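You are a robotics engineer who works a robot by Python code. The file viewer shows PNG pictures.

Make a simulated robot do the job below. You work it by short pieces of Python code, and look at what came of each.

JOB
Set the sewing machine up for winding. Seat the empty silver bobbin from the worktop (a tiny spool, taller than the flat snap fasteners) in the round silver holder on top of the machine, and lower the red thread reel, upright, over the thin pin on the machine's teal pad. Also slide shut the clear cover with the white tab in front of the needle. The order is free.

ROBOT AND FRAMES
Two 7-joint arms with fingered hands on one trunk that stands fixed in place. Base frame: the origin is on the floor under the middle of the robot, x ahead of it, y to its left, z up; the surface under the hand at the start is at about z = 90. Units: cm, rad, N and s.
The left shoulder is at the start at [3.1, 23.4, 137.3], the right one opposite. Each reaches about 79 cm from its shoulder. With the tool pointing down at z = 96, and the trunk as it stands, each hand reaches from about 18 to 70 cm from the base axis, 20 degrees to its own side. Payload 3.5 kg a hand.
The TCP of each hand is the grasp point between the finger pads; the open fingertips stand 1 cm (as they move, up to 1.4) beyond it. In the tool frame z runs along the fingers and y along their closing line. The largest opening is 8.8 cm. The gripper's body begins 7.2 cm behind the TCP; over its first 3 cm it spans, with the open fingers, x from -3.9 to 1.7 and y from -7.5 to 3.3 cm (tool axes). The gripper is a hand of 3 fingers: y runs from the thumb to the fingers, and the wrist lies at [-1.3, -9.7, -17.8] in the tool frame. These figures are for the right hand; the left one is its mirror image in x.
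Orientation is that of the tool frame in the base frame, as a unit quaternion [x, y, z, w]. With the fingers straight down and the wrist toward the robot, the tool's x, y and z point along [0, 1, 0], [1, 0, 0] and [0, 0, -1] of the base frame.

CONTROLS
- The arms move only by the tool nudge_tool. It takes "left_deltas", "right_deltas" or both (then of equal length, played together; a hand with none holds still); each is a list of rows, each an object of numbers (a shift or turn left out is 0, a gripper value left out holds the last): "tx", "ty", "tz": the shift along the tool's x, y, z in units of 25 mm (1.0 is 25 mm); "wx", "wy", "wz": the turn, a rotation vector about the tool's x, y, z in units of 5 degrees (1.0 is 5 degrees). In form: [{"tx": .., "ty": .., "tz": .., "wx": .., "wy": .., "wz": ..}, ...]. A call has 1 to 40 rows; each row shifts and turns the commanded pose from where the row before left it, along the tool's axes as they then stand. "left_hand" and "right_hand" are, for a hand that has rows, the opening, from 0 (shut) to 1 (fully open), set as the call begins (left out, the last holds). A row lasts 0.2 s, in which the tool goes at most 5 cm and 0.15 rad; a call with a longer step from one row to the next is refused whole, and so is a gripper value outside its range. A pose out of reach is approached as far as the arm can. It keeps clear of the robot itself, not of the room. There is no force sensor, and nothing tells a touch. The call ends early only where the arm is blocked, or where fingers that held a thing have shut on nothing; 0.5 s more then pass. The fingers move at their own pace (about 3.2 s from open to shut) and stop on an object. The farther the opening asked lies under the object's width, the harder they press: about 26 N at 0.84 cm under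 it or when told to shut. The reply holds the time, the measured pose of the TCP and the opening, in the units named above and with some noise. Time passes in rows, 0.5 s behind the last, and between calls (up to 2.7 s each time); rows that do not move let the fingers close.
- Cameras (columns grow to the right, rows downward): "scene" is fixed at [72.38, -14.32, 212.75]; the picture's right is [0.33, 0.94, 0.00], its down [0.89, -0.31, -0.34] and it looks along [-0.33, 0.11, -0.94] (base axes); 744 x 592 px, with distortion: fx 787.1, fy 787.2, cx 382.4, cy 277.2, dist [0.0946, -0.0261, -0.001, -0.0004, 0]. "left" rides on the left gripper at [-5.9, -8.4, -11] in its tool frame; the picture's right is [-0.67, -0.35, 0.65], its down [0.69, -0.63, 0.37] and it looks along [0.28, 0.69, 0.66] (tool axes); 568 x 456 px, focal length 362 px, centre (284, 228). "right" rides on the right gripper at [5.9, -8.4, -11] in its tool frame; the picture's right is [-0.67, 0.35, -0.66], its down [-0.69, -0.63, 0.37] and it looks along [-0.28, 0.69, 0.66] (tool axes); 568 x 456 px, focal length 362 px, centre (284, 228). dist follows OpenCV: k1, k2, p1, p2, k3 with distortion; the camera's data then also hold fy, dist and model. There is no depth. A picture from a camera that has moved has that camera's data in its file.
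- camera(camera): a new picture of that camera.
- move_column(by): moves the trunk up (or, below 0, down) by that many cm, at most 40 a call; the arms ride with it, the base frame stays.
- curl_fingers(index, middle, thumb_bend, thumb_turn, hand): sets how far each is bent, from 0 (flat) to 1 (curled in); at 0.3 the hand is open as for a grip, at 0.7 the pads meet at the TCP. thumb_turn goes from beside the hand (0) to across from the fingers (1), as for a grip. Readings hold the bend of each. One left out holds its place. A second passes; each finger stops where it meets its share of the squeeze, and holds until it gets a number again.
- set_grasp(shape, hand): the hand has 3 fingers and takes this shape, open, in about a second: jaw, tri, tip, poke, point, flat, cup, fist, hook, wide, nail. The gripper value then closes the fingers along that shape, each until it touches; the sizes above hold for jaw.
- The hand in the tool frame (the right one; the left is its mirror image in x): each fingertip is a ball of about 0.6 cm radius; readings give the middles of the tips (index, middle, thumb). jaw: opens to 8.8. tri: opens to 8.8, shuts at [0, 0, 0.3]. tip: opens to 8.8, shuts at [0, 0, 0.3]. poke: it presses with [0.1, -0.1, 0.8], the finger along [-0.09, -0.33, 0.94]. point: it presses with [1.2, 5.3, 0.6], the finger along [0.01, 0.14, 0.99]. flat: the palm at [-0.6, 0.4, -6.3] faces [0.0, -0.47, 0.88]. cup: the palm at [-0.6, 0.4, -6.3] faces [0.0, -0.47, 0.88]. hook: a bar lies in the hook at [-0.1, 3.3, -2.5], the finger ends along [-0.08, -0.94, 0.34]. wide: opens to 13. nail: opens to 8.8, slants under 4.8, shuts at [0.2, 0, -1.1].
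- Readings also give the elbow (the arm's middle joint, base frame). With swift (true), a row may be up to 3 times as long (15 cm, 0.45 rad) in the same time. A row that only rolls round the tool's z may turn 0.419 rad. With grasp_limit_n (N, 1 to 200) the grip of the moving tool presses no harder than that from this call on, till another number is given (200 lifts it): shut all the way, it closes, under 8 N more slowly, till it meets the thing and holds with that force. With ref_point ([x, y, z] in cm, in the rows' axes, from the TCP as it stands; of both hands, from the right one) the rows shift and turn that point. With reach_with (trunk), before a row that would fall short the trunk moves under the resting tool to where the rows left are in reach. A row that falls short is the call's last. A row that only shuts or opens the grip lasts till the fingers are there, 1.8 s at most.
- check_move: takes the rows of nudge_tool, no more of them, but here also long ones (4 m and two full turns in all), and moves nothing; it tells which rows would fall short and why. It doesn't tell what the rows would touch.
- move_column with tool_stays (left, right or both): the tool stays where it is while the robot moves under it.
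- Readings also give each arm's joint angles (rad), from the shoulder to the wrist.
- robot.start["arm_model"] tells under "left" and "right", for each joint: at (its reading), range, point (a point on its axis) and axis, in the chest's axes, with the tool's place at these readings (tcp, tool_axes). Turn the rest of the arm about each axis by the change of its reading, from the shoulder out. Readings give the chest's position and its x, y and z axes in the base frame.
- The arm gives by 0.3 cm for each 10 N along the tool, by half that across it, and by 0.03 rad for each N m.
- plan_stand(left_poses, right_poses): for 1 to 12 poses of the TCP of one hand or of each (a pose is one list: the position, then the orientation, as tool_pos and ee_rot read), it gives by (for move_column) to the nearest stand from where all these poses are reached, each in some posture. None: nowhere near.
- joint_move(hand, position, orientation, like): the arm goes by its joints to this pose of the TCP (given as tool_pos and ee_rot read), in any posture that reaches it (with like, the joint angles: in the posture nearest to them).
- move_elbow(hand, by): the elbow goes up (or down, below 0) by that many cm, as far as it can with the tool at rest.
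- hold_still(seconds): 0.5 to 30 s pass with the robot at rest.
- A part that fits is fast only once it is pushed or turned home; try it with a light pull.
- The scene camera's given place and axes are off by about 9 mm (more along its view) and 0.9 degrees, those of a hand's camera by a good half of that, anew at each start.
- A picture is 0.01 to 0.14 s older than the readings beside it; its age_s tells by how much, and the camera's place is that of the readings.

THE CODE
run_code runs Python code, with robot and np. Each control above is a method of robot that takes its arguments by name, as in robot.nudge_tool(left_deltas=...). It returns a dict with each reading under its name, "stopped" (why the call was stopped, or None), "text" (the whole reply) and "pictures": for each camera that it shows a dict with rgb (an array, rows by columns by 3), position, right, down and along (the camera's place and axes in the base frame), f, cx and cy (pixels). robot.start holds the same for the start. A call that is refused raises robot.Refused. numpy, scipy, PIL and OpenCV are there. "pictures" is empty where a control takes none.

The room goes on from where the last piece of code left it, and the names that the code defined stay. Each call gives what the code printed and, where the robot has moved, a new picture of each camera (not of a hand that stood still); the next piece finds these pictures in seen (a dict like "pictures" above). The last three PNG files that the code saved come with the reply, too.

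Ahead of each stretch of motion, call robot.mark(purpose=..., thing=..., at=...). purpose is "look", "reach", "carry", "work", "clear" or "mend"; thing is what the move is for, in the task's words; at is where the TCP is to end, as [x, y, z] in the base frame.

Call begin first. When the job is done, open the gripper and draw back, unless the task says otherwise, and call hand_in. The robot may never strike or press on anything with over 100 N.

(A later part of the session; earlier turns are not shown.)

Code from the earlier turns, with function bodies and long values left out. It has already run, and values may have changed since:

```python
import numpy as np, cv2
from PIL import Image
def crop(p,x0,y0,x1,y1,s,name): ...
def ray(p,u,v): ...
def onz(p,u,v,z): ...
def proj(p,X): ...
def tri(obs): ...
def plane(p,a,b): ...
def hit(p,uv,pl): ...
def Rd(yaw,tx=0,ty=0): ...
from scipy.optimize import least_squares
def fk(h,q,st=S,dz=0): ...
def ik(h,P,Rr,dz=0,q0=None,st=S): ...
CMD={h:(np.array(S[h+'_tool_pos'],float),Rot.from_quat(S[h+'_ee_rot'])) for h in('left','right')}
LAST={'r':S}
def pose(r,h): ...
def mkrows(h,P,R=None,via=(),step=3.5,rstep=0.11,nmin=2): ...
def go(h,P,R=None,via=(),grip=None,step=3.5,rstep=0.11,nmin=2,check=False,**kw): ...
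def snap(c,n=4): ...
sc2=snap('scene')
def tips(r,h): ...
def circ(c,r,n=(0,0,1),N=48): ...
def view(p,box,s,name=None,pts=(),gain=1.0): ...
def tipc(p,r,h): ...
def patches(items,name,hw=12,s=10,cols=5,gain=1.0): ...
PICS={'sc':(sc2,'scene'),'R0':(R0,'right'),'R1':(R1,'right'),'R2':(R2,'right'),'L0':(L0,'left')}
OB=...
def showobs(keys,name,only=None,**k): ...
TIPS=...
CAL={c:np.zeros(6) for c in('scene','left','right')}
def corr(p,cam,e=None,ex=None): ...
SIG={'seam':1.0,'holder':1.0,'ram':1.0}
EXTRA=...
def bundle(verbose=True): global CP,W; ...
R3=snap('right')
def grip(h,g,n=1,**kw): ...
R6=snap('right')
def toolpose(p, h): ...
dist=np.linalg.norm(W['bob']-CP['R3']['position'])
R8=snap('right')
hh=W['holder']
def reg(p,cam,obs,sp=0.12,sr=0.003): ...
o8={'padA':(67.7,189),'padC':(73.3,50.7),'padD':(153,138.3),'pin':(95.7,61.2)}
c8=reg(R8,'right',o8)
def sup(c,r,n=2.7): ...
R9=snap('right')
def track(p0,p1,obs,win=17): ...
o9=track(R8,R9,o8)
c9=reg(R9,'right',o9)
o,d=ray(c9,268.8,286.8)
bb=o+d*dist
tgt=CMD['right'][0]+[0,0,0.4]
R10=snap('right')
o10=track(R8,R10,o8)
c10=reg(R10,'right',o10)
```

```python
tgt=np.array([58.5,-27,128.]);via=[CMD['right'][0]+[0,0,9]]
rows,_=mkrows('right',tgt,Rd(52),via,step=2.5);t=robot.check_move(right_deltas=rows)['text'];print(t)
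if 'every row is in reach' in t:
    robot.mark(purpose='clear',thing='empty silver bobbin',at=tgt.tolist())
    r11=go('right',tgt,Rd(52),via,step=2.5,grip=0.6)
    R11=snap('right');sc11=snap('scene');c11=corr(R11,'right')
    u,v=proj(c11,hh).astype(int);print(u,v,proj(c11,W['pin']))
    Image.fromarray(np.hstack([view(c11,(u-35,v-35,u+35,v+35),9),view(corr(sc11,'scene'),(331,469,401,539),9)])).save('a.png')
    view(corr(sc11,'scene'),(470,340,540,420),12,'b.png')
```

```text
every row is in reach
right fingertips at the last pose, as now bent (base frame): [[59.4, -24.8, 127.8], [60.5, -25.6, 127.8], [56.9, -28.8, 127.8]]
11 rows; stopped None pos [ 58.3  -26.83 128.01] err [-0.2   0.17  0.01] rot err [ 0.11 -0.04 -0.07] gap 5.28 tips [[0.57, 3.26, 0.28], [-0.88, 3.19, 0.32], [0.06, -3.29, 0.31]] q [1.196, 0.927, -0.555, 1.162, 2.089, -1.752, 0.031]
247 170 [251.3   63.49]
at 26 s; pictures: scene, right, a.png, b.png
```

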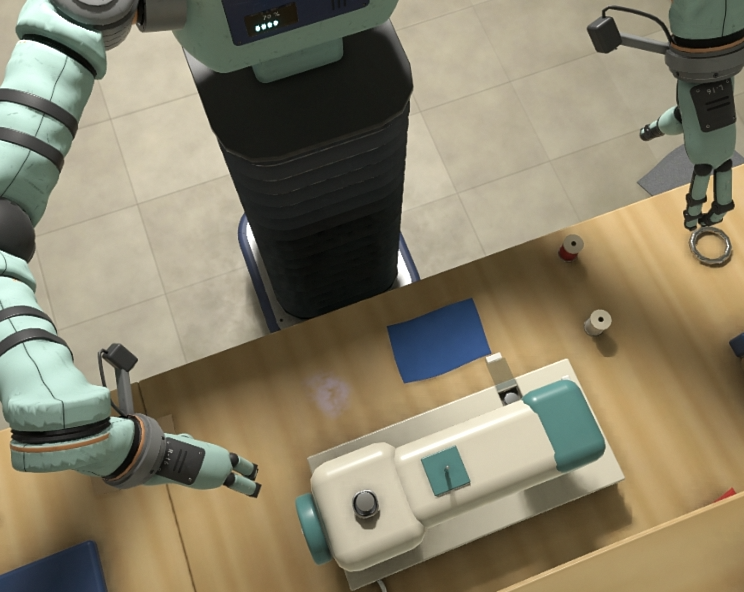

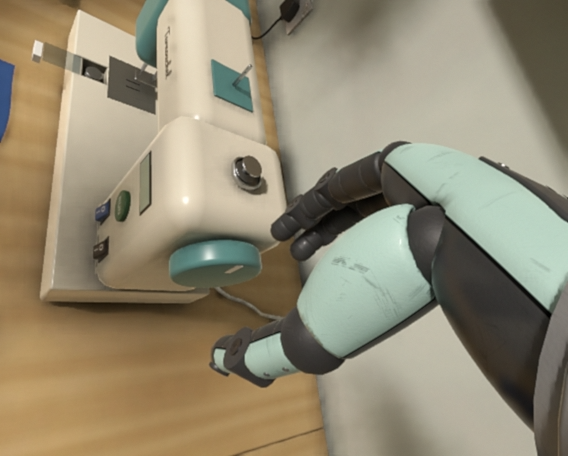

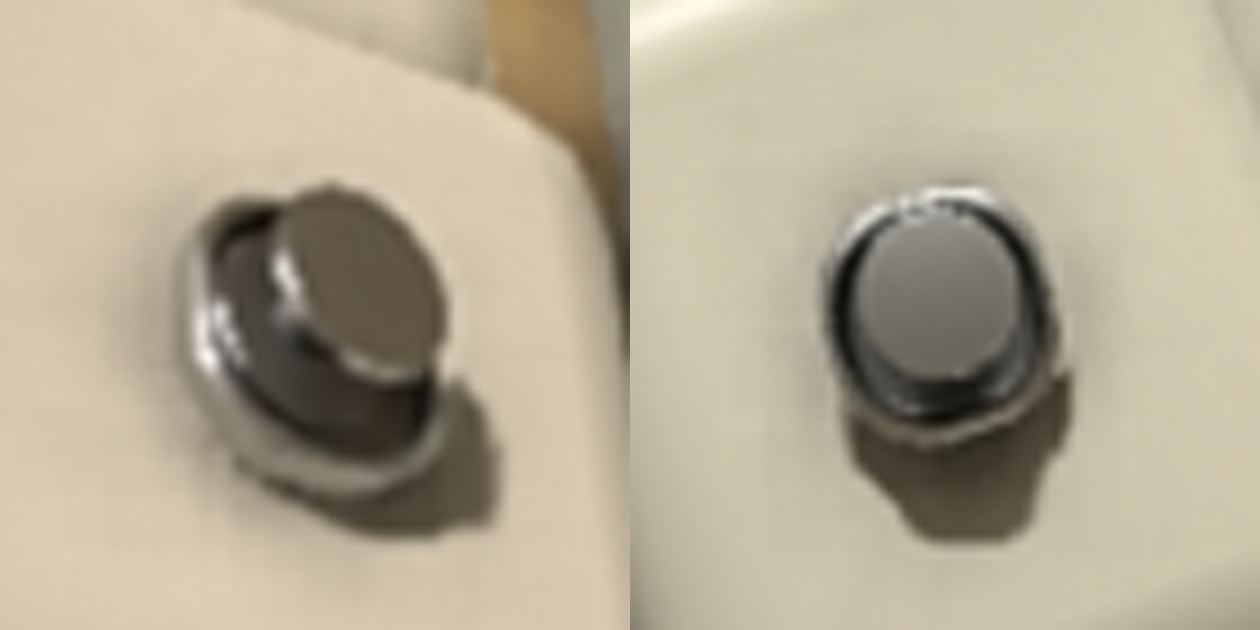

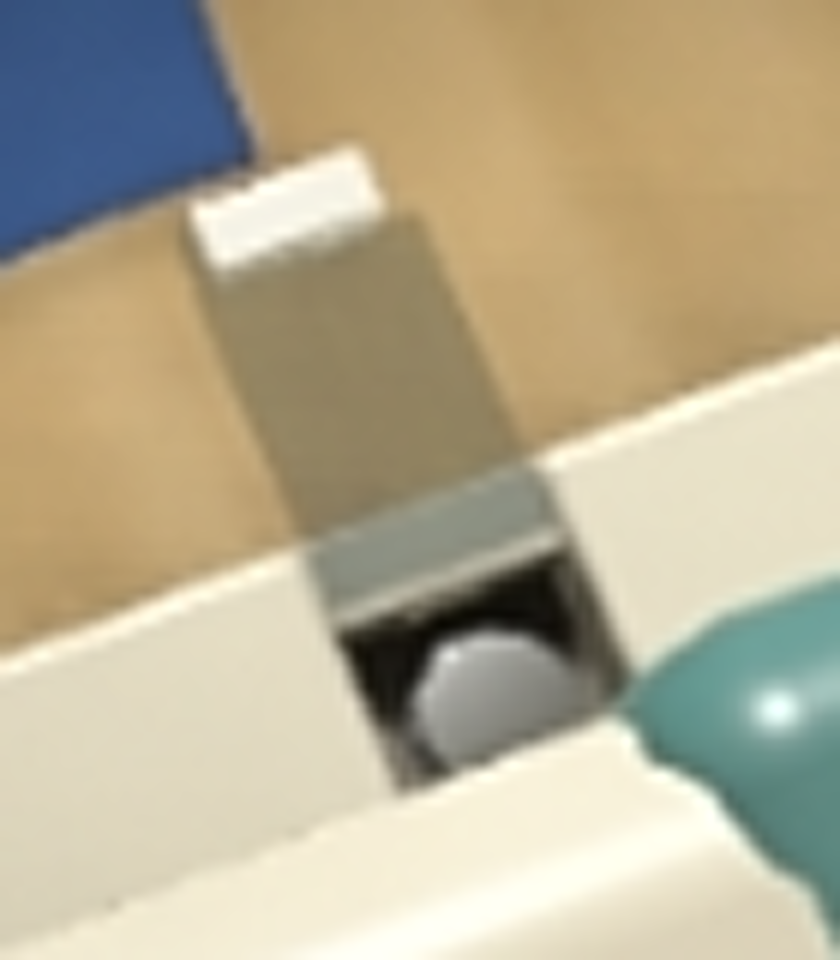

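```python
view(c11,(20,20,160,125),9,'a.png')
for k in ['padA','padB','padC','padD','pin','bedFL','bedFR']:print(k,proj(c11,W[k]))
patches([(R11,*proj(c11,W[k]).round(),k) for k in ['padA','padB','padC','padD','pin','bedFL','bedFR']],'b.png')
```

```text
padA [216.26  91.51]
padB [213.04  56.07]
padC [249.61  75.48]
padD [253.97 109.25]
pin [251.3   63.49]
bedFL [79.24  6.12]
bedFR [ 51.16 286.23]
at 26 s; pictures: a.png, b.png
```

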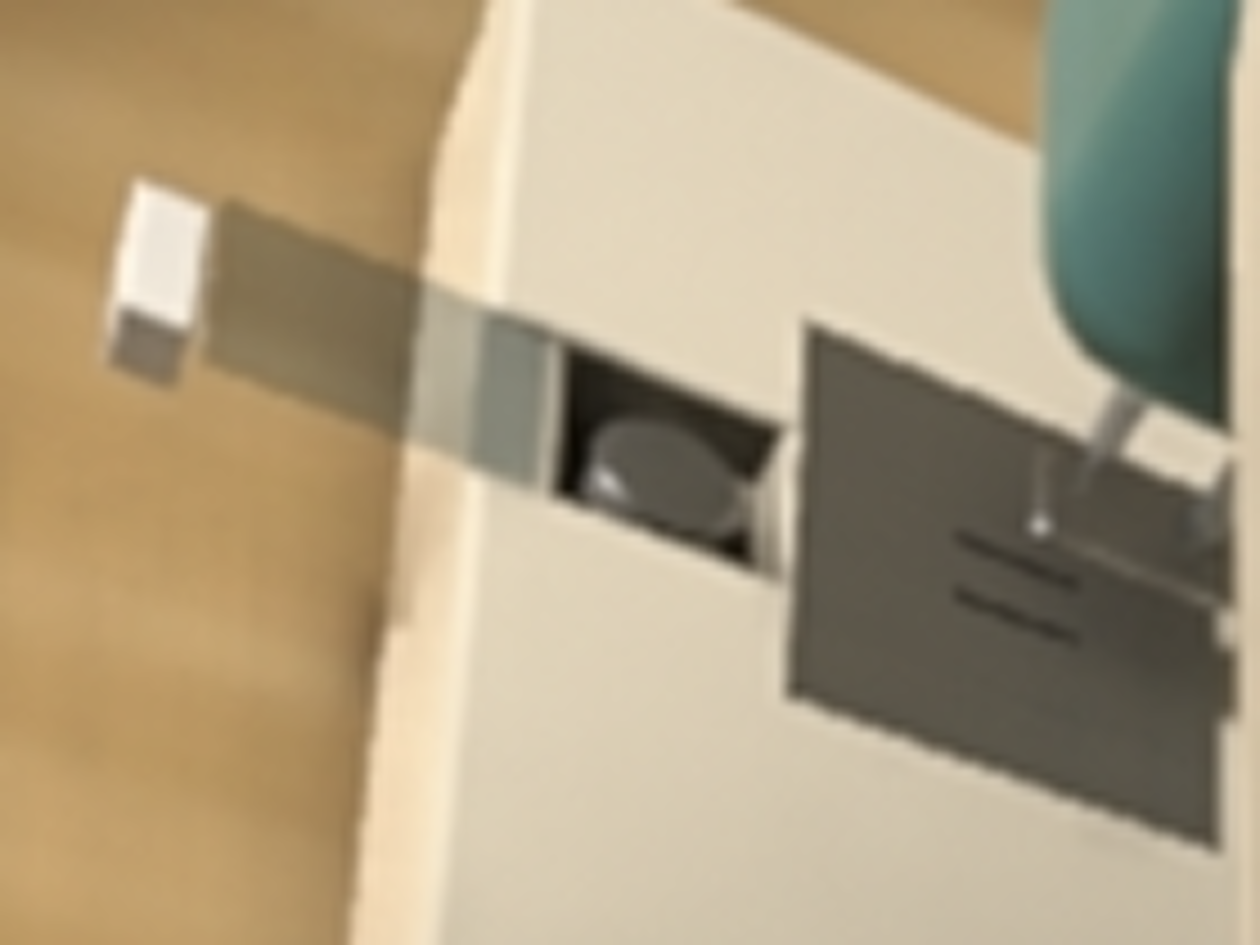

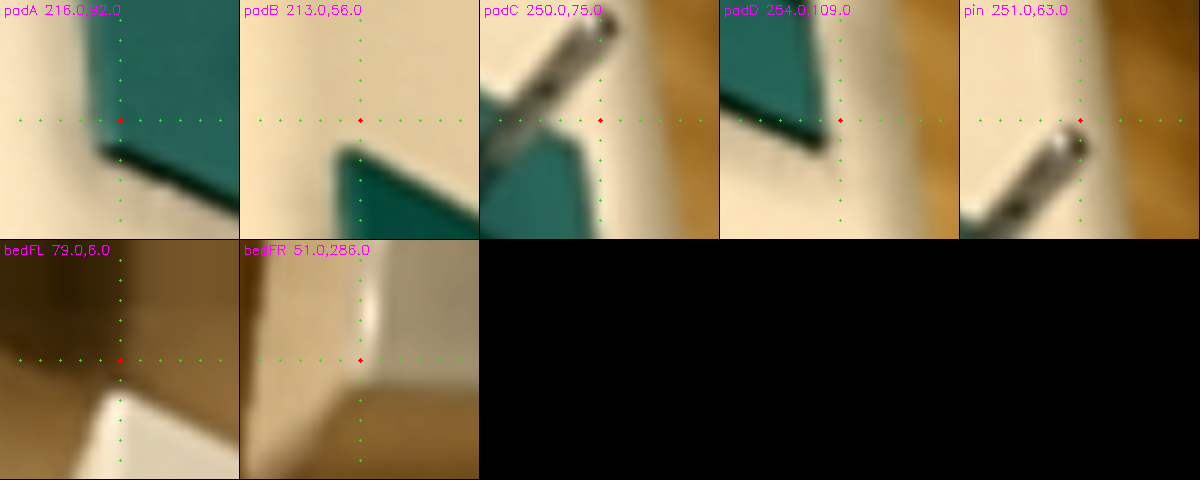

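```python
def bundle(verbose=True,sp=.1,sr=.0025):
    global W,CP
    ks=[k for k in OB if len(OB[k])>1];cams=list(CAL);pk=list(PICS)
    X0=[tri([(corr(*PICS[c]),*uv) for c,uv in OB[k].items()])[0] for k in ks]
    n0=18+6*len(pk)
    def un(x):
        E=dict(zip(cams,x[:18].reshape(3,6)));ex=x[18:n0].reshape(-1,6)
        return E,{c:corr(PICS[c][0],PICS[c][1],E[PICS[c][1]],ex[i]) for i,c in enumerate(pk)},dict(zip(ks,x[n0:].reshape(-1,3))),ex
    def f(x):
        E,C,Wd,ex=un(x);r=[]
        for k in ks:
            for c,uv in OB[k].items():r+=list((proj(C[c],Wd[k])-uv)/SIG.get(k,.4))
        for c,X,uv,s in TIPS:r+=list((proj(corr(PICS[c][0],PICS[c][1],E[PICS[c][1]]),X)-uv)/(s*1.5))
        for c in cams:r+=list(E[c]/(np.array([.6,.6,1,.01,.01,.01])*(1 if c=='scene' else .6)))
        r+=list((ex/np.array([sp]*3+[sr]*3)).ravel())
        for g in EXTRA:r+=list(g(Wd))
        return np.array(r)
    res=least_squares(f,np.r_[np.concatenate([CAL[c] for c in cams]),np.zeros(n0-18),np.ravel(X0)],x_scale='jac')
    E,CP,W,_=un(res.x);CAL.update(E);sd=np.sqrt(np.diag(np.linalg.inv(res.jac.T@res.jac)))
    print('chi2',2*res.cost,'dof',len(res.fun)-len(res.x))
    for i,c in enumerate(cams):print(c,E[c][:3],np.degrees(E[c][3:]),'sd',sd[6*i:6*i+3],np.degrees(sd[6*i+3:6*i+6]))
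    for i,k in enumerate(ks):
        if verbose is True or k in verbose:print(k,W[k],'sd',sd[n0+3*i:n0+3*i+3],{c:(proj(CP[c],W[k])-uv).round(1).tolist() for c,uv in OB[k].items()})
    print([(c,(proj(corr(*PICS[c]),X)-uv).round(1).tolist()) for c,X,uv,s in TIPS])
def px(box,s,x,y):return (box[0]+(x+.5)/s-.5,box[1]+(y+.5)/s-.5)
PICS['R11']=(R11,'right')
for k,uv in {'padA':(213.7,94.7),'padB':(211,58.5),'padC':(247.8,77.5),'padD':(252.6,111.6),'pin':(250.3,65.3),'bedFL':(78.5,8.8),'bedFR':(51,288.3)}.items():OB[k]['R11']=uv
a=lambda x,y:px((20,20),9,x,y);s_=lambda x,y:px((470,340),12,x,y)
OB['tabR']={'R11':a(196,328),'sc':s_(218,272)};OB['tabL']={'R11':a(210,207),'sc':s_(388,210)}
OB['wellR']={'R11':a(553,495),'sc':s_(335,635)};OB['wellL']={'R11':a(565,342),'sc':s_(570,540)}
OB['plateL']={'R11':a(806,318),'L0':px((400,120),4,499,663)}
OB['bobH']={'R11':px((212,135),9,364,278),'sc':px((331,469),9,938-630,291)}
bundle(['tabR','tabL','wellR','wellL','plateL','bobH','holder','pin','padA','padB','padC','padD','bedFL','bedFR','white','bob'])
c=CP['R11'];zb=W['bedFL'][2]
for n,xy in {'coverRear':(540,490),'coverFrontR':(205,358),'coverFrontL':(228,200),'wellBackR':(780,580),'wellBackL':(792,428),'plateR':(787,695)}.items():print(n,onz(c,*a(*xy),zb))
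ply=(W['tabR'],np.array([0,1,0.]))
for xy in[(120,303),(196,328),(176,388),(106,362)]:print(hit(c,a(*xy),ply))
print('red',onz(CP['sc'],573.2,243,W['white'][2]))
bH=W['bobH']
Image.fromarray(np.hstack([view(c,(212,135,282,205),9,None,[circ(bH,1.02),circ(bH-[0,0,1.0],1.02)]),view(c10,(225,253,295,323),9,None,[circ(bH,1.02),circ(bH-[0,0,1.0],1.02)])])).save('a.png')
```

```text
chi2 60.56548794551134 dof 92
scene [-0.08  0.39  0.13] [-0.45  0.85  1.32] sd [0.32 0.31 0.35] [0.18 0.19 0.2 ]
left [0.08 0.11 0.64] [-0.3  -0.08 -0.17] sd [0.3  0.29 0.34] [0.26 0.26 0.25]
right [ 0.39  0.43 -0.33] [-0.18 -0.01 -0.02] sd [0.07 0.07 0.15] [0.17 0.18 0.15]
bob [ 50.62 -53.07  90.99] sd [0.11 0.13 0.2 ] {'R1': [-0.0, -0.0], 'R2': [0.5, 0.3], 'sc': [-0.0, -0.2], 'R3': [-0.4, -0.3]}
padA [ 64.01  -5.79 117.27] sd [0.13 0.09 0.16] {'sc': [0.0, 0.4], 'R0': [-0.2, 0.5], 'R6': [0.2, 0.2], 'R7': [-0.3, -0.0], 'R11': [0.7, -0.5]}
padB [ 63.99  -1.4  117.28] sd [0.14 0.11 0.17] {'sc': [0.0, -0.0], 'R0': [-0.2, 0.1], 'R11': [0.2, 0.1]}
padC [ 68.44  -1.37 117.28] sd [0.15 0.11 0.17] {'sc': [0.3, -0.4], 'R0': [-0.3, -0.7], 'R6': [0.1, 0.2], 'R7': [0.0, 0.3], 'R11': [0.3, 0.1]}
padD [ 68.44  -5.83 117.26] sd [0.14 0.09 0.16] {'sc': [-0.5, 0.2], 'R0': [0.1, 0.2], 'R6': [0.2, -0.2], 'R7': [-0.2, -0.1], 'R11': [-0.1, 0.0]}
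pin [ 66.17  -3.63 120.26] sd [0.14 0.1  0.16] {'sc': [0.1, -0.3], 'R0': [0.5, 0.1], 'R6': [-0.4, -0.2], 'R7': [0.3, -0.1], 'R11': [-0.6, 0.2]}
bedFL [56.13 22.2  96.54] sd [0.2  0.24 0.29] {'sc': [-0.1, -0.3], 'L0': [-0.0, -0.1], 'R11': [0.1, -0.0]}
bedFR [ 56.14 -19.17  96.55] sd [0.13 0.09 0.28] {'sc': [0.2, -0.1], 'R0': [0.1, -0.2], 'R11': [-0.1, 0.2]}
white [52.05 30.22 94.73] sd [0.22 0.3  0.45] {'sc': [0.1, 0.0], 'L0': [0.1, -0.0]}
holder [ 66.46 -13.67 117.56] sd [0.15 0.09 0.19] {'sc': [0.4, 0.3], 'R0': [-0.1, -0.3], 'R6': [-0.7, 0.4], 'R7': [0.6, -0.0]}
tabR [52.56 10.73 96.64] sd [0.17 0.2  0.3 ] {'R11': [-0.1, -0.1], 'sc': [0.0, 0.2]}
tabL [52.54 13.07 96.6 ] sd [0.18 0.21 0.3 ] {'R11': [0.0, 0.0], 'sc': [-0.0, -0.0]}
wellR [57.19 10.31 96.5 ] sd [0.18 0.2  0.3 ] {'R11': [0.1, 0.1], 'sc': [0.0, -0.2]}
wellL [57.16 13.51 96.39] sd [0.18 0.21 0.3 ] {'R11': [-0.1, -0.1], 'sc': [-0.0, 0.2]}
plateL [60.49 15.75 96.7 ] sd [0.19 0.23 0.3 ] {'R11': [-0.0, -0.0], 'L0': [-0.0, -0.0]}
bobH [ 66.2  -13.69 118.77] sd [0.13 0.09 0.16] {'R11': [-0.1, -0.1], 'sc': [-0.1, 0.2]}
[('R2', [-0.3, -1.0]), ('R2', [-0.6, -0.2]), ('R2', [1.7, 1.0]), ('R0', [-0.2, 1.7]), ('R0', [0.6, 0.7]), ('R0', [2.2, 0.4]), ('sc', [0.1, 0.8]), ('sc', [0.3, -1.0])]
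coverRear [56.99 10.28 96.54]
coverFrontR [52.73 10.34 96.54]
coverFrontL [52.74 13.39 96.54]
wellBackR [60.36 10.32 96.54]
wellBackL [60.42 13.49 96.54]
plateR [60.55  8.12 96.54]
[51.69 10.73 96.54]
[52.58 10.73 96.63]
[52.56 10.73 95.35]
[51.72 10.73 95.34]
red [39.04 31.79 94.73]
at 26 s; pictures: a.png
```

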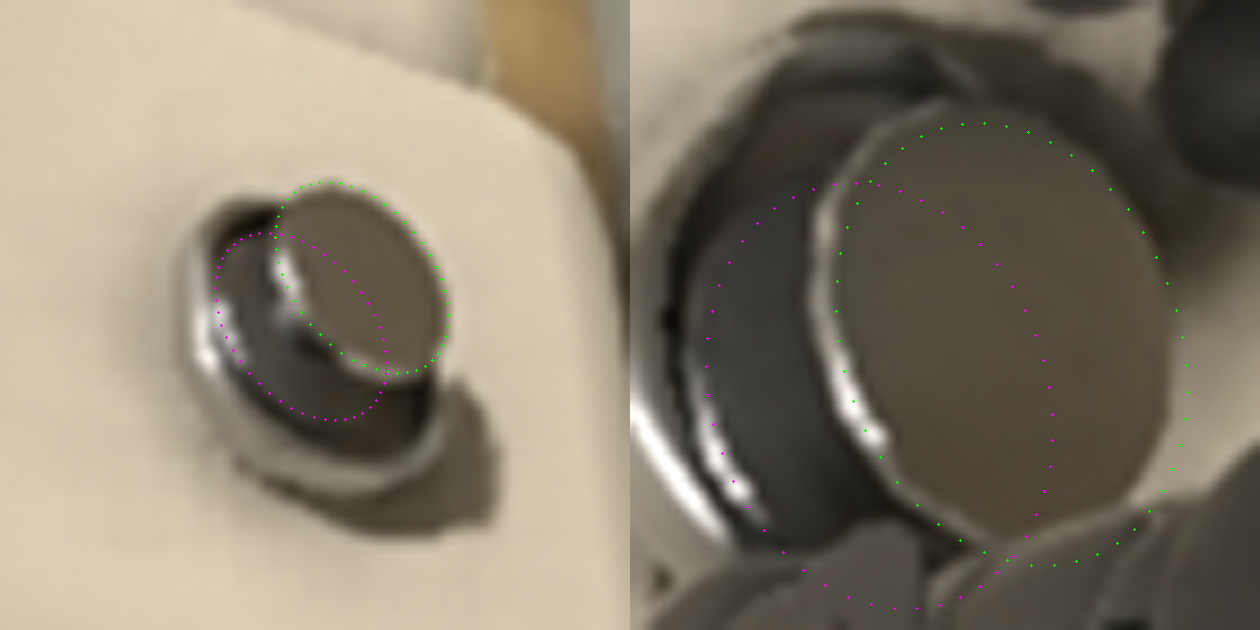

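```python
def up(p,box,s,gain=1.6):return view(p,box,s,None,(),gain)
Image.fromarray(np.hstack([up(R11,(222,145,277,200),12),up(R10,(215,245,303,333),7.5)])).save('a.png')
Image.fromarray(np.hstack([up(R6,(171,222,237,288),10,1.2),up(R3,(217,243,305,331),7.5)])).save('b.png')
Image.fromarray(np.hstack([up(sc2,(344,486,388,530),15,1.2),up(sc11,(344,486,388,530),15,1.2)])).save('c.png')
```

```text
at 26 s; pictures: a.png, b.png, c.png
```

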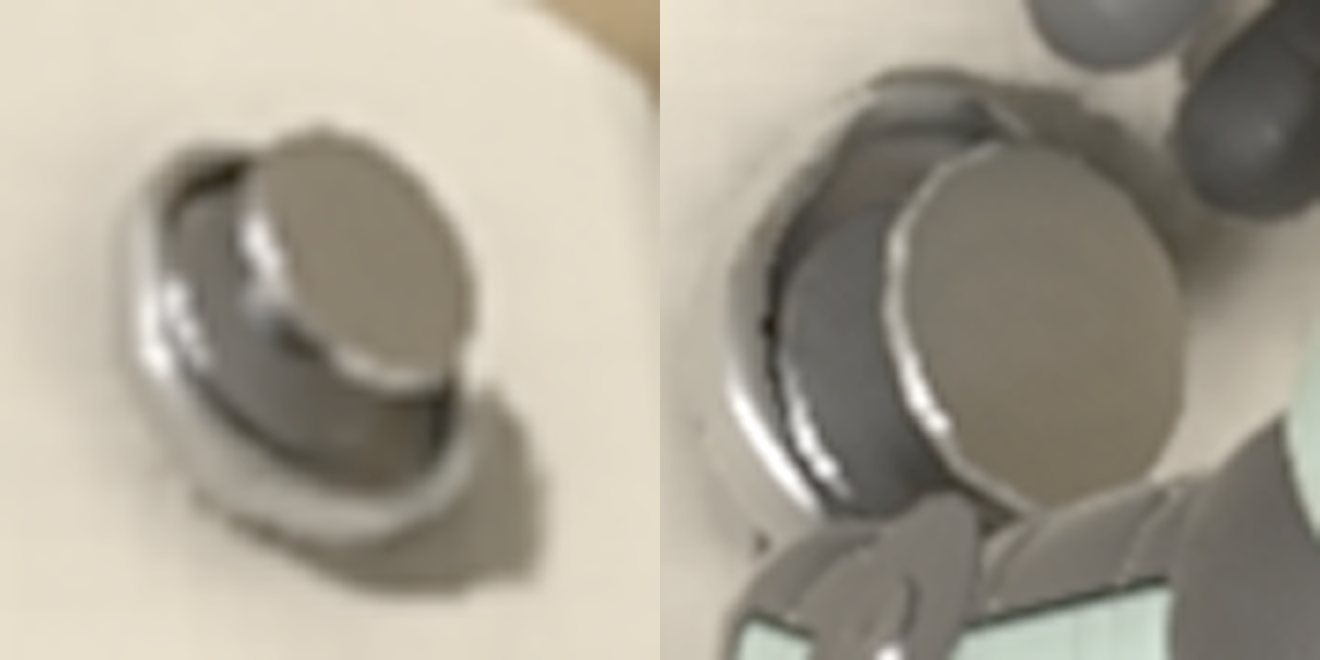

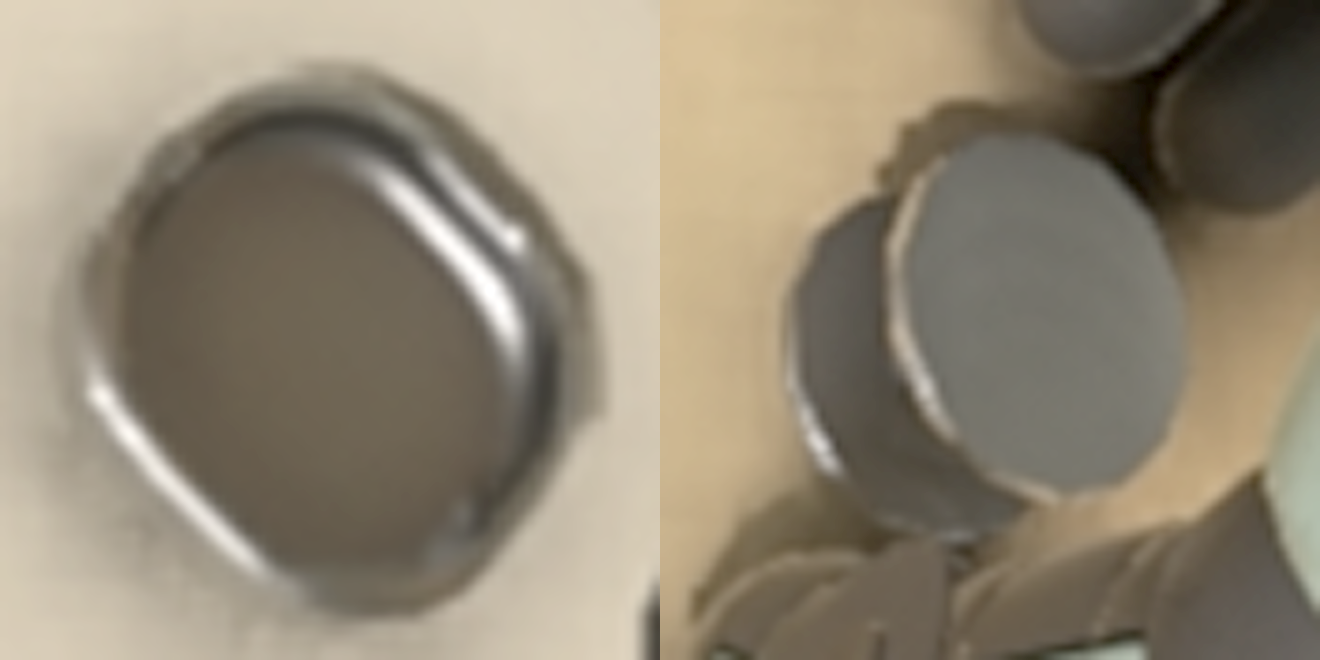

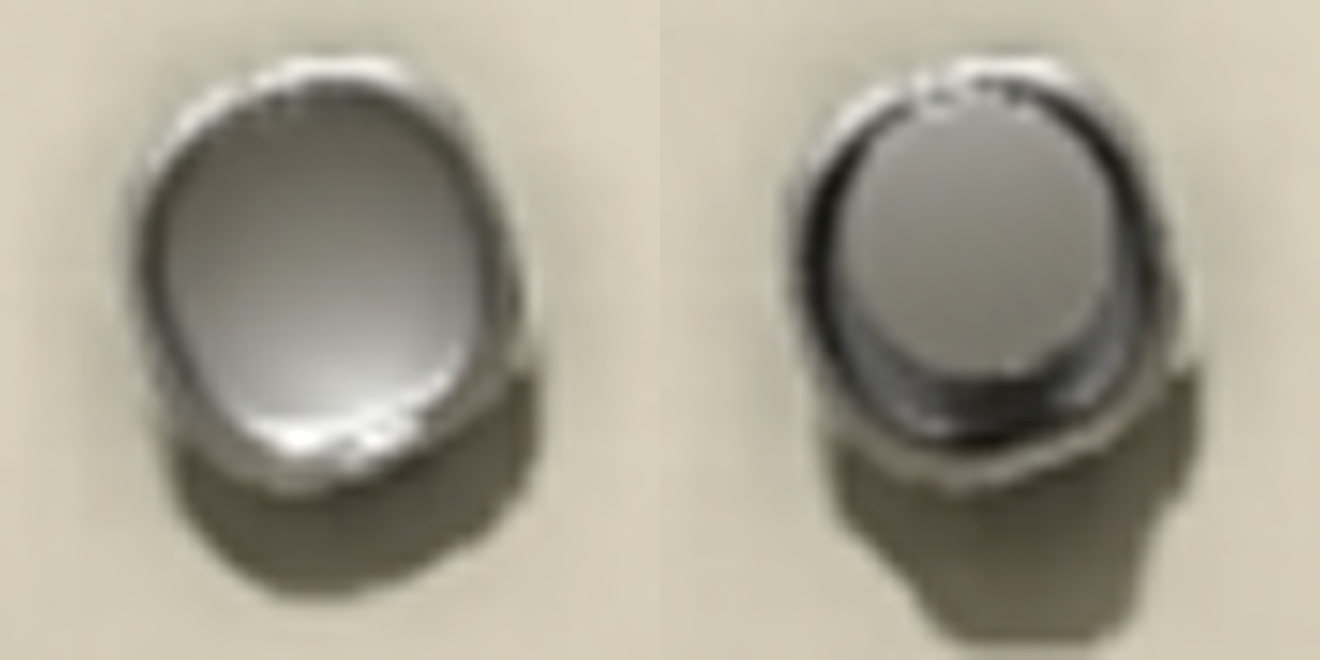

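```python
Rc=Rd(-5,-35);tipm=np.array([0.2,0.6,0.3])
tgt=np.array([49.6,11.9,96.1])-Rc.apply(tipm);via=[[46,16,112],[45,12.3,99]]
print(tgt,ik('left',tgt,Rc))
rows,_=mkrows('left',tgt,Rc,via);t=robot.check_move(left_deltas=rows)['text'];print(t)
if 'every row is in reach' in t:
    robot.mark(purpose='reach',thing='white tab of the clear cover',at=tgt.tolist())
    l1=go('left',tgt,Rc,via,grip=0.04)
    L1=snap('left');sc12=snap('scene');R12=snap('right');cl=corr(L1,'left')
    view(cl,(180,160,400,380),5,'a.png',tipc(cl,l1,'left')+[np.array([W['tabR'],W['tabL']])],1.3)
    Image.fromarray(R12['rgb']).save('b.png')
```

```text
[48.92 11.76 96.  ] (array([ 0.94,  0.69, -1.73,  1.71, -0.04, -1.46,  2.5 ]), np.float64(0.0006588644815989736))
every row is in reach
left fingertips at the last pose, as now bent (base frame): [[52.9, 10.9, 98.8], [53.1, 12.2, 98.8], [44.8, 12.1, 93.2]]
19 rows; stopped None pos [48.72 11.67 96.17] err [-0.2  -0.09  0.17] rot err [ 0.05  0.15 -0.26] gap 0.34 tips [[-0.51, 0.77, 0.32], [0.9, 0.81, 0.41], [0.1, -0.89, 0.19]] q [0.539, 0.654, -1.21, 1.726, -0.276, -1.201, 2.004]
at 30 s; pictures: scene, left, a.png, b.png
```

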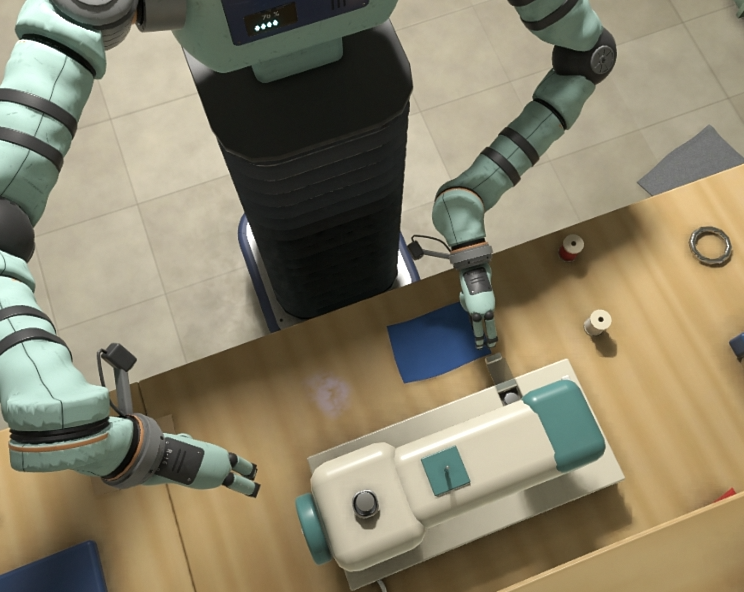

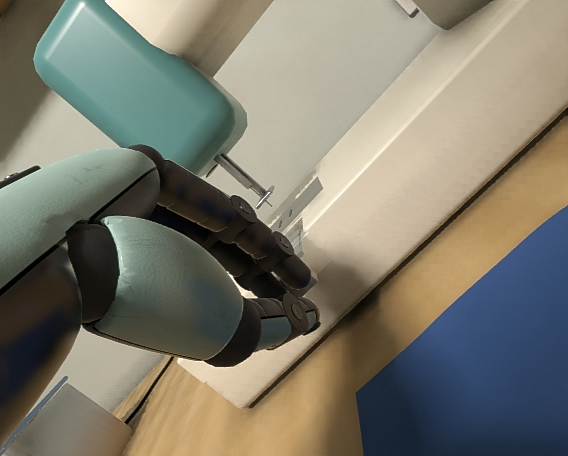

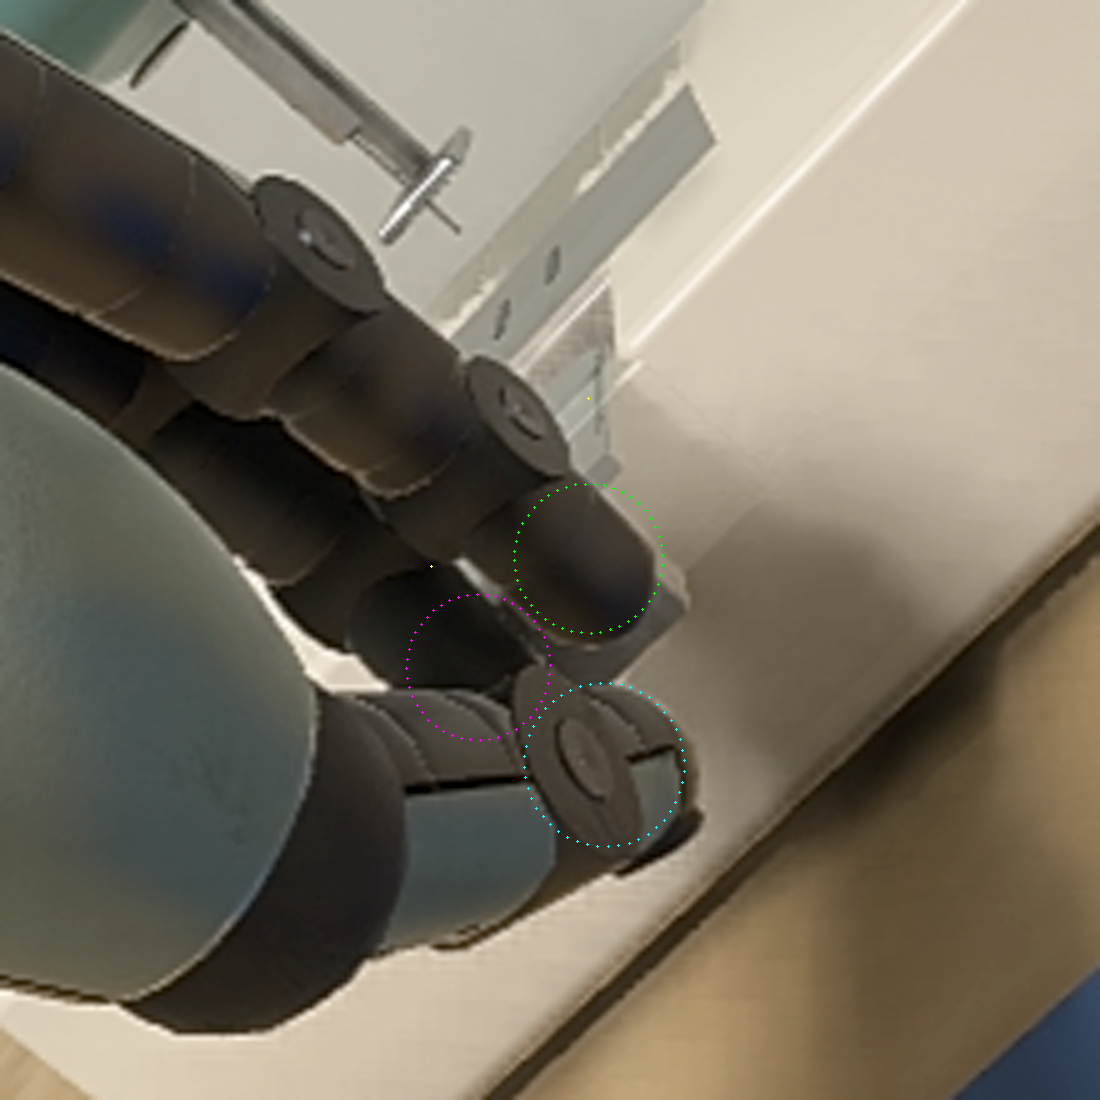

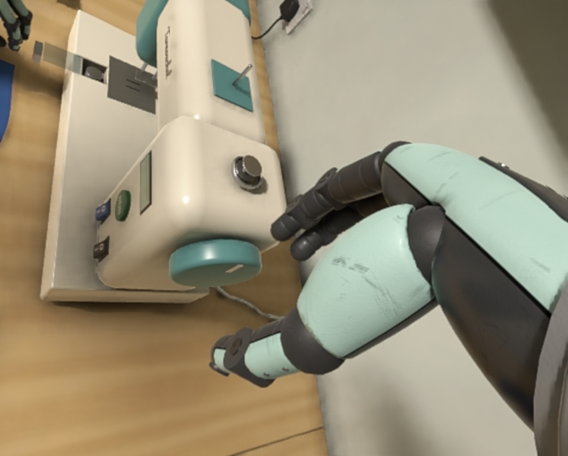

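```python
PICS['L1']=(L1,'left');l_=lambda x,y:px((180,160),5,x,y)
OB['plateR']={'R11':a(787,695),'L1':l_(719,140)}
OB['plateRB']={'R11':a(1218,855),'L1':l_(691,84)}
OB['blue']={'L1':(356,392),'sc':s_(255,162)}
TIPS+=[('L1',tips(l1,'left')[0],l_(588,570),1.5)]
EXTRA.append(lambda W:[(W['plateR'][2]-W[k][2])/.05 for k in('plateRB','plateL','bedFL')])
bundle(['tabR','tabL','wellR','plateL','plateR','plateRB','blue','bobH','pin','padA','bedFL','bedFR','white','bob'])
tr,tl=W['tabR'],W['tabL']
def box(x0,x1,y0,y1,z0,z1,n=12):
    P=[]
    for y in(y0,y1):
        for z in(z0,z1):P+=[[x,y,z] for x in np.linspace(x0,x1,n)]
    for x in(x0,x1):
        for z in(z0,z1):P+=[[x,y,z] for y in np.linspace(y0,y1,n)]
        for y in(y0,y1):P+=[[x,y,z] for z in np.linspace(z0,z1,n)]
    return np.array(P)
bx=box(tr[0]-.85,tr[0],tr[1],tl[1],tr[2]-1.25,tr[2])
view(CP['L1'],(250,200,350,320),9,'a.png',[bx],1.2)
c12=dict(CP['R11']);c12['rgb']=R12['rgb'];s12=dict(CP['sc']);s12['rgb']=sc12['rgb']
Image.fromarray(np.hstack([view(c12,(0,10,70,80),9,None,[bx]+tipc(c12,l1,'left')),view(s12,(455,315,525,385),9,None,[bx]+tipc(s12,l1,'left'))])).save('b.png')
print(tips(l1,'left'))
```

```text
chi2 70.78014499337495 dof 100
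scene [-0.34  0.34 -0.36] [-0.42  1.05  1.32] sd [0.3  0.3  0.26] [0.17 0.17 0.19]
left [ 0.17 -0.04  0.71] [-0.45 -0.3   0.02] sd [0.1  0.12 0.31] [0.23 0.22 0.22]
right [ 0.4   0.42 -0.37] [-0.19 -0.07  0.02] sd [0.07 0.07 0.13] [0.16 0.17 0.15]
bob [ 50.6  -53.04  90.98] sd [0.11 0.12 0.19] {'R1': [-0.0, -0.1], 'R2': [0.5, 0.3], 'sc': [-0.1, -0.2], 'R3': [-0.4, -0.3]}
padA [ 64.05  -5.71 117.18] sd [0.11 0.08 0.12] {'sc': [-0.0, 0.4], 'R0': [-0.2, 0.6], 'R6': [0.2, 0.2], 'R7': [-0.3, -0.1], 'R11': [0.6, -0.5]}
pin [ 66.23  -3.53 120.19] sd [0.12 0.09 0.12] {'sc': [0.1, -0.3], 'R0': [0.5, 0.0], 'R6': [-0.4, -0.2], 'R7': [0.3, -0.1], 'R11': [-0.6, 0.2]}
bedFL [56.17 22.58 96.3 ] sd [0.18 0.15 0.15] {'sc': [-0.1, -0.2], 'L0': [0.1, -0.1], 'R11': [0.3, -0.2]}
bedFR [ 56.15 -19.09  96.3 ] sd [0.11 0.07 0.16] {'sc': [0.1, -0.0], 'R0': [-0.0, -0.1], 'R11': [-0.1, 0.1]}
white [52.07 30.64 94.6 ] sd [0.2  0.18 0.33] {'sc': [0.0, 0.0], 'L0': [0.0, -0.0]}
tabR [52.55 11.04 96.34] sd [0.16 0.14 0.19] {'R11': [-0.1, -0.1], 'sc': [0.0, 0.3]}
tabL [52.53 13.4  96.31] sd [0.16 0.15 0.2 ] {'R11': [-0.0, -0.0], 'sc': [0.0, 0.0]}
wellR [57.21 10.61 96.2 ] sd [0.16 0.14 0.19] {'R11': [0.1, 0.1], 'sc': [0.0, -0.1]}
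plateL [60.57 16.13 96.33] sd [0.17 0.15 0.15] {'R11': [-0.0, 0.2], 'L0': [-0.1, 0.2]}
bobH [ 66.24 -13.65 118.7 ] sd [0.11 0.08 0.13] {'R11': [-0.1, -0.1], 'sc': [-0.1, 0.1]}
plateR [60.57  8.3  96.31] sd [0.16 0.12 0.15] {'R11': [-0.1, 0.2], 'L1': [-0.1, 0.1]}
plateRB [67.43  8.28 96.29] sd [0.17 0.13 0.16] {'R11': [0.0, -0.1], 'L1': [-0.0, -0.1]}
blue [50.23 13.55 90.23] sd [0.17 0.13 0.18] {'L1': [0.1, -0.1], 'sc': [0.3, -0.3]}
[('R2', [-0.0, -0.9]), ('R2', [-0.4, -0.1]), ('R2', [2.1, 0.9]), ('R0', [0.0, 1.8]), ('R0', [0.8, 0.8]), ('R0', [2.7, 0.1]), ('sc', [0.2, 0.7]), ('sc', [0.4, -0.8]), ('L1', [-0.7, 0.6])]
[[49.48 11.09 96.35]
 [49.7  12.48 96.3 ]
 [48.11 11.83 95.51]]
at 30 s; pictures: a.png, b.png
```

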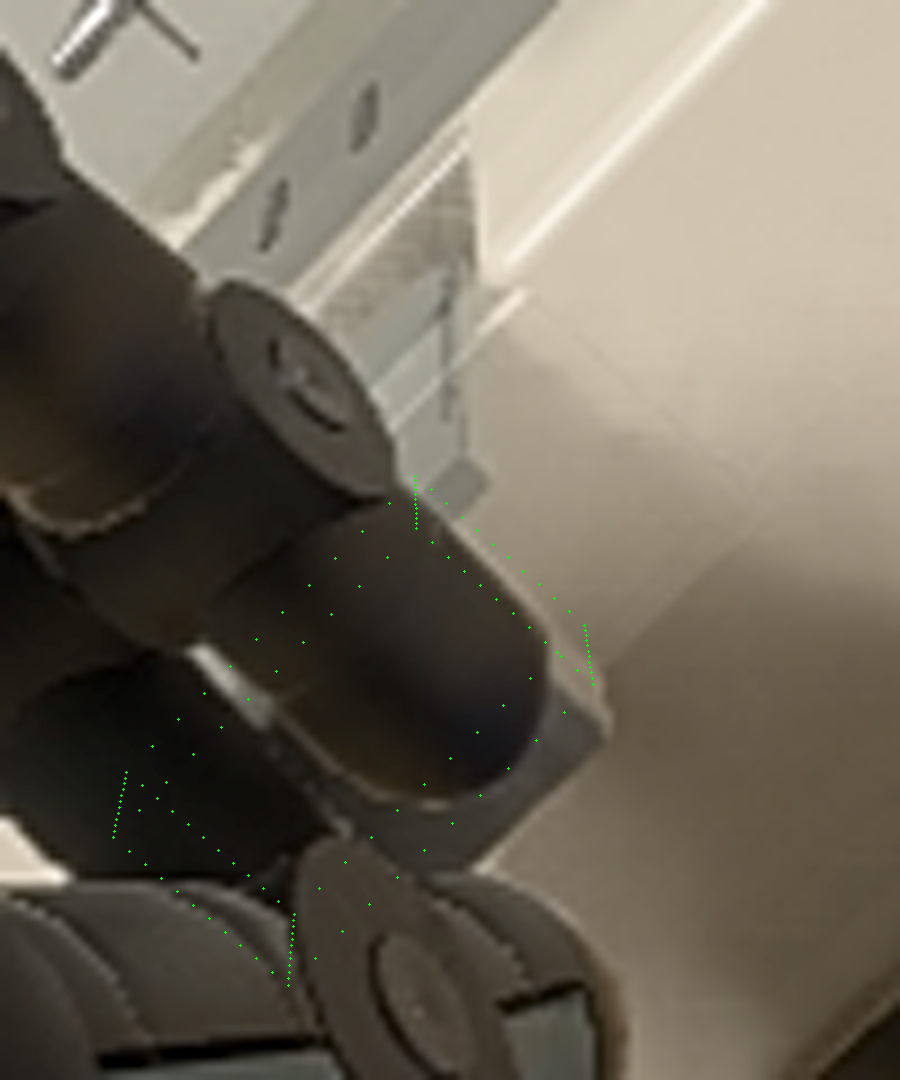

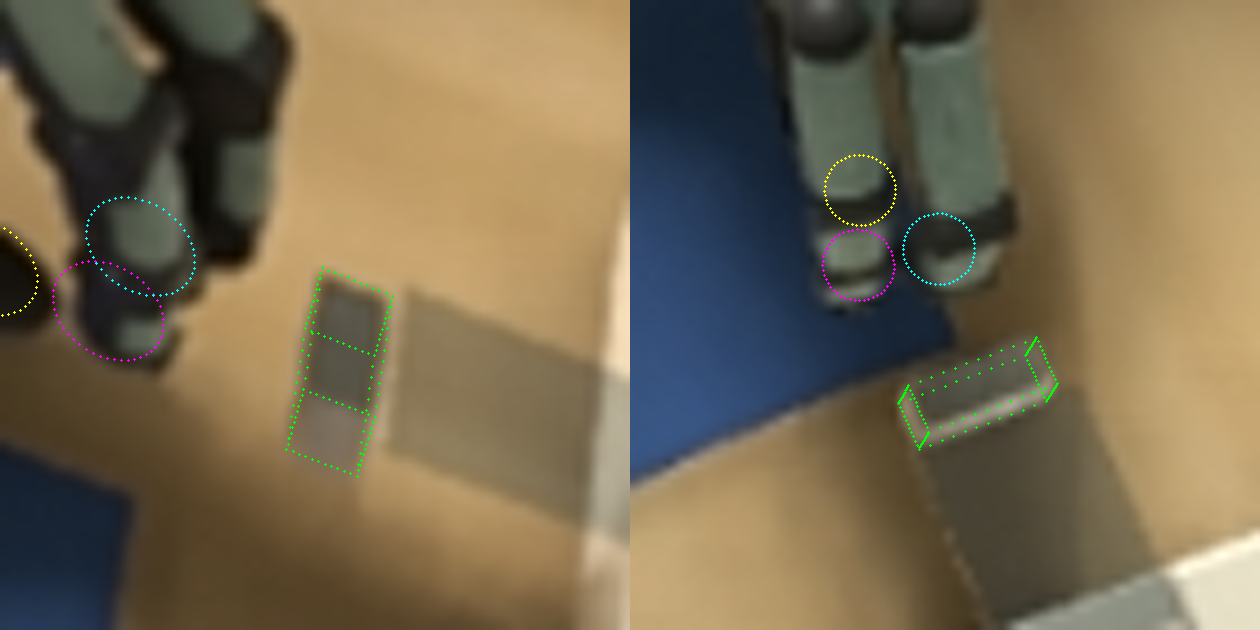

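```python
def chain(h,segs,grip=None,**kw):
    old=CMD[h];rows=[]
    for sg in segs:
        rw,end=mkrows(h,**sg);rows+=rw;CMD[h]=end
    CMD[h]=old
    t=robot.check_move(**{h+'_deltas':rows})['text']
    if 'every row is in reach' not in t:print(t);raise RuntimeError('reach')
    a_={h+'_deltas':rows,**kw}
    if grip is not None:a_[h+'_hand']=grip
    r=robot.nudge_tool(**a_);CMD[h]=end;LAST['r']=r;p,q=pose(r,h)
    print(len(rows),'rows; stopped',r['stopped'],'pos',p,'err',p-end[0],'rot err',np.degrees((q*end[1].inv()).as_rotvec()),'gap',r[h+'_finger_gap'],'tips',r.get(h+'_fingertips'),'q',r.get(h+'_joint angles'))
    return r
p0=CMD['left'][0];tgt=p0+[4.9,0.35,-0.68]
robot.mark(purpose='work',thing='clear cover with the white tab',at=tgt.tolist())
l2=go('left',tgt,via=[p0+[0,0.35,-0.75],p0+[0.2,0.35,-0.7],p0+[1,0.35,-0.68]],step=0.7)
L2=snap('left');sc13=snap('scene');R13=snap('right')
def same(c,p):
    q=dict(c);q['rgb']=p['rgb'];return q
Image.fromarray(np.hstack([view(same(CP['R11'],R13),(35,25,125,105),8,None,[bx+[3.5,0,0]]),view(same(CP['sc'],sc13),(470,345,540,425),8,None,[bx+[3.5,0,0]])])).save('b.png')
view(corr(L2,'left'),(240,170,360,320),7,'a.png',[bx+[3.5,0,0]],1.2);
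```

```text
11 rows; stopped None pos [53.65 12.22 95.65] err [-0.17  0.11  0.33] rot err [ 0.14 -0.11 -0.31] gap 0.26 tips [[-0.51, 0.77, 0.32], [0.97, 0.52, 0.21], [0.1, -0.89, 0.19]] q [0.635, 0.609, -1.213, 1.536, -0.281, -1.068, 2.016]
at 33 s; pictures: scene, left, b.png, a.png
```

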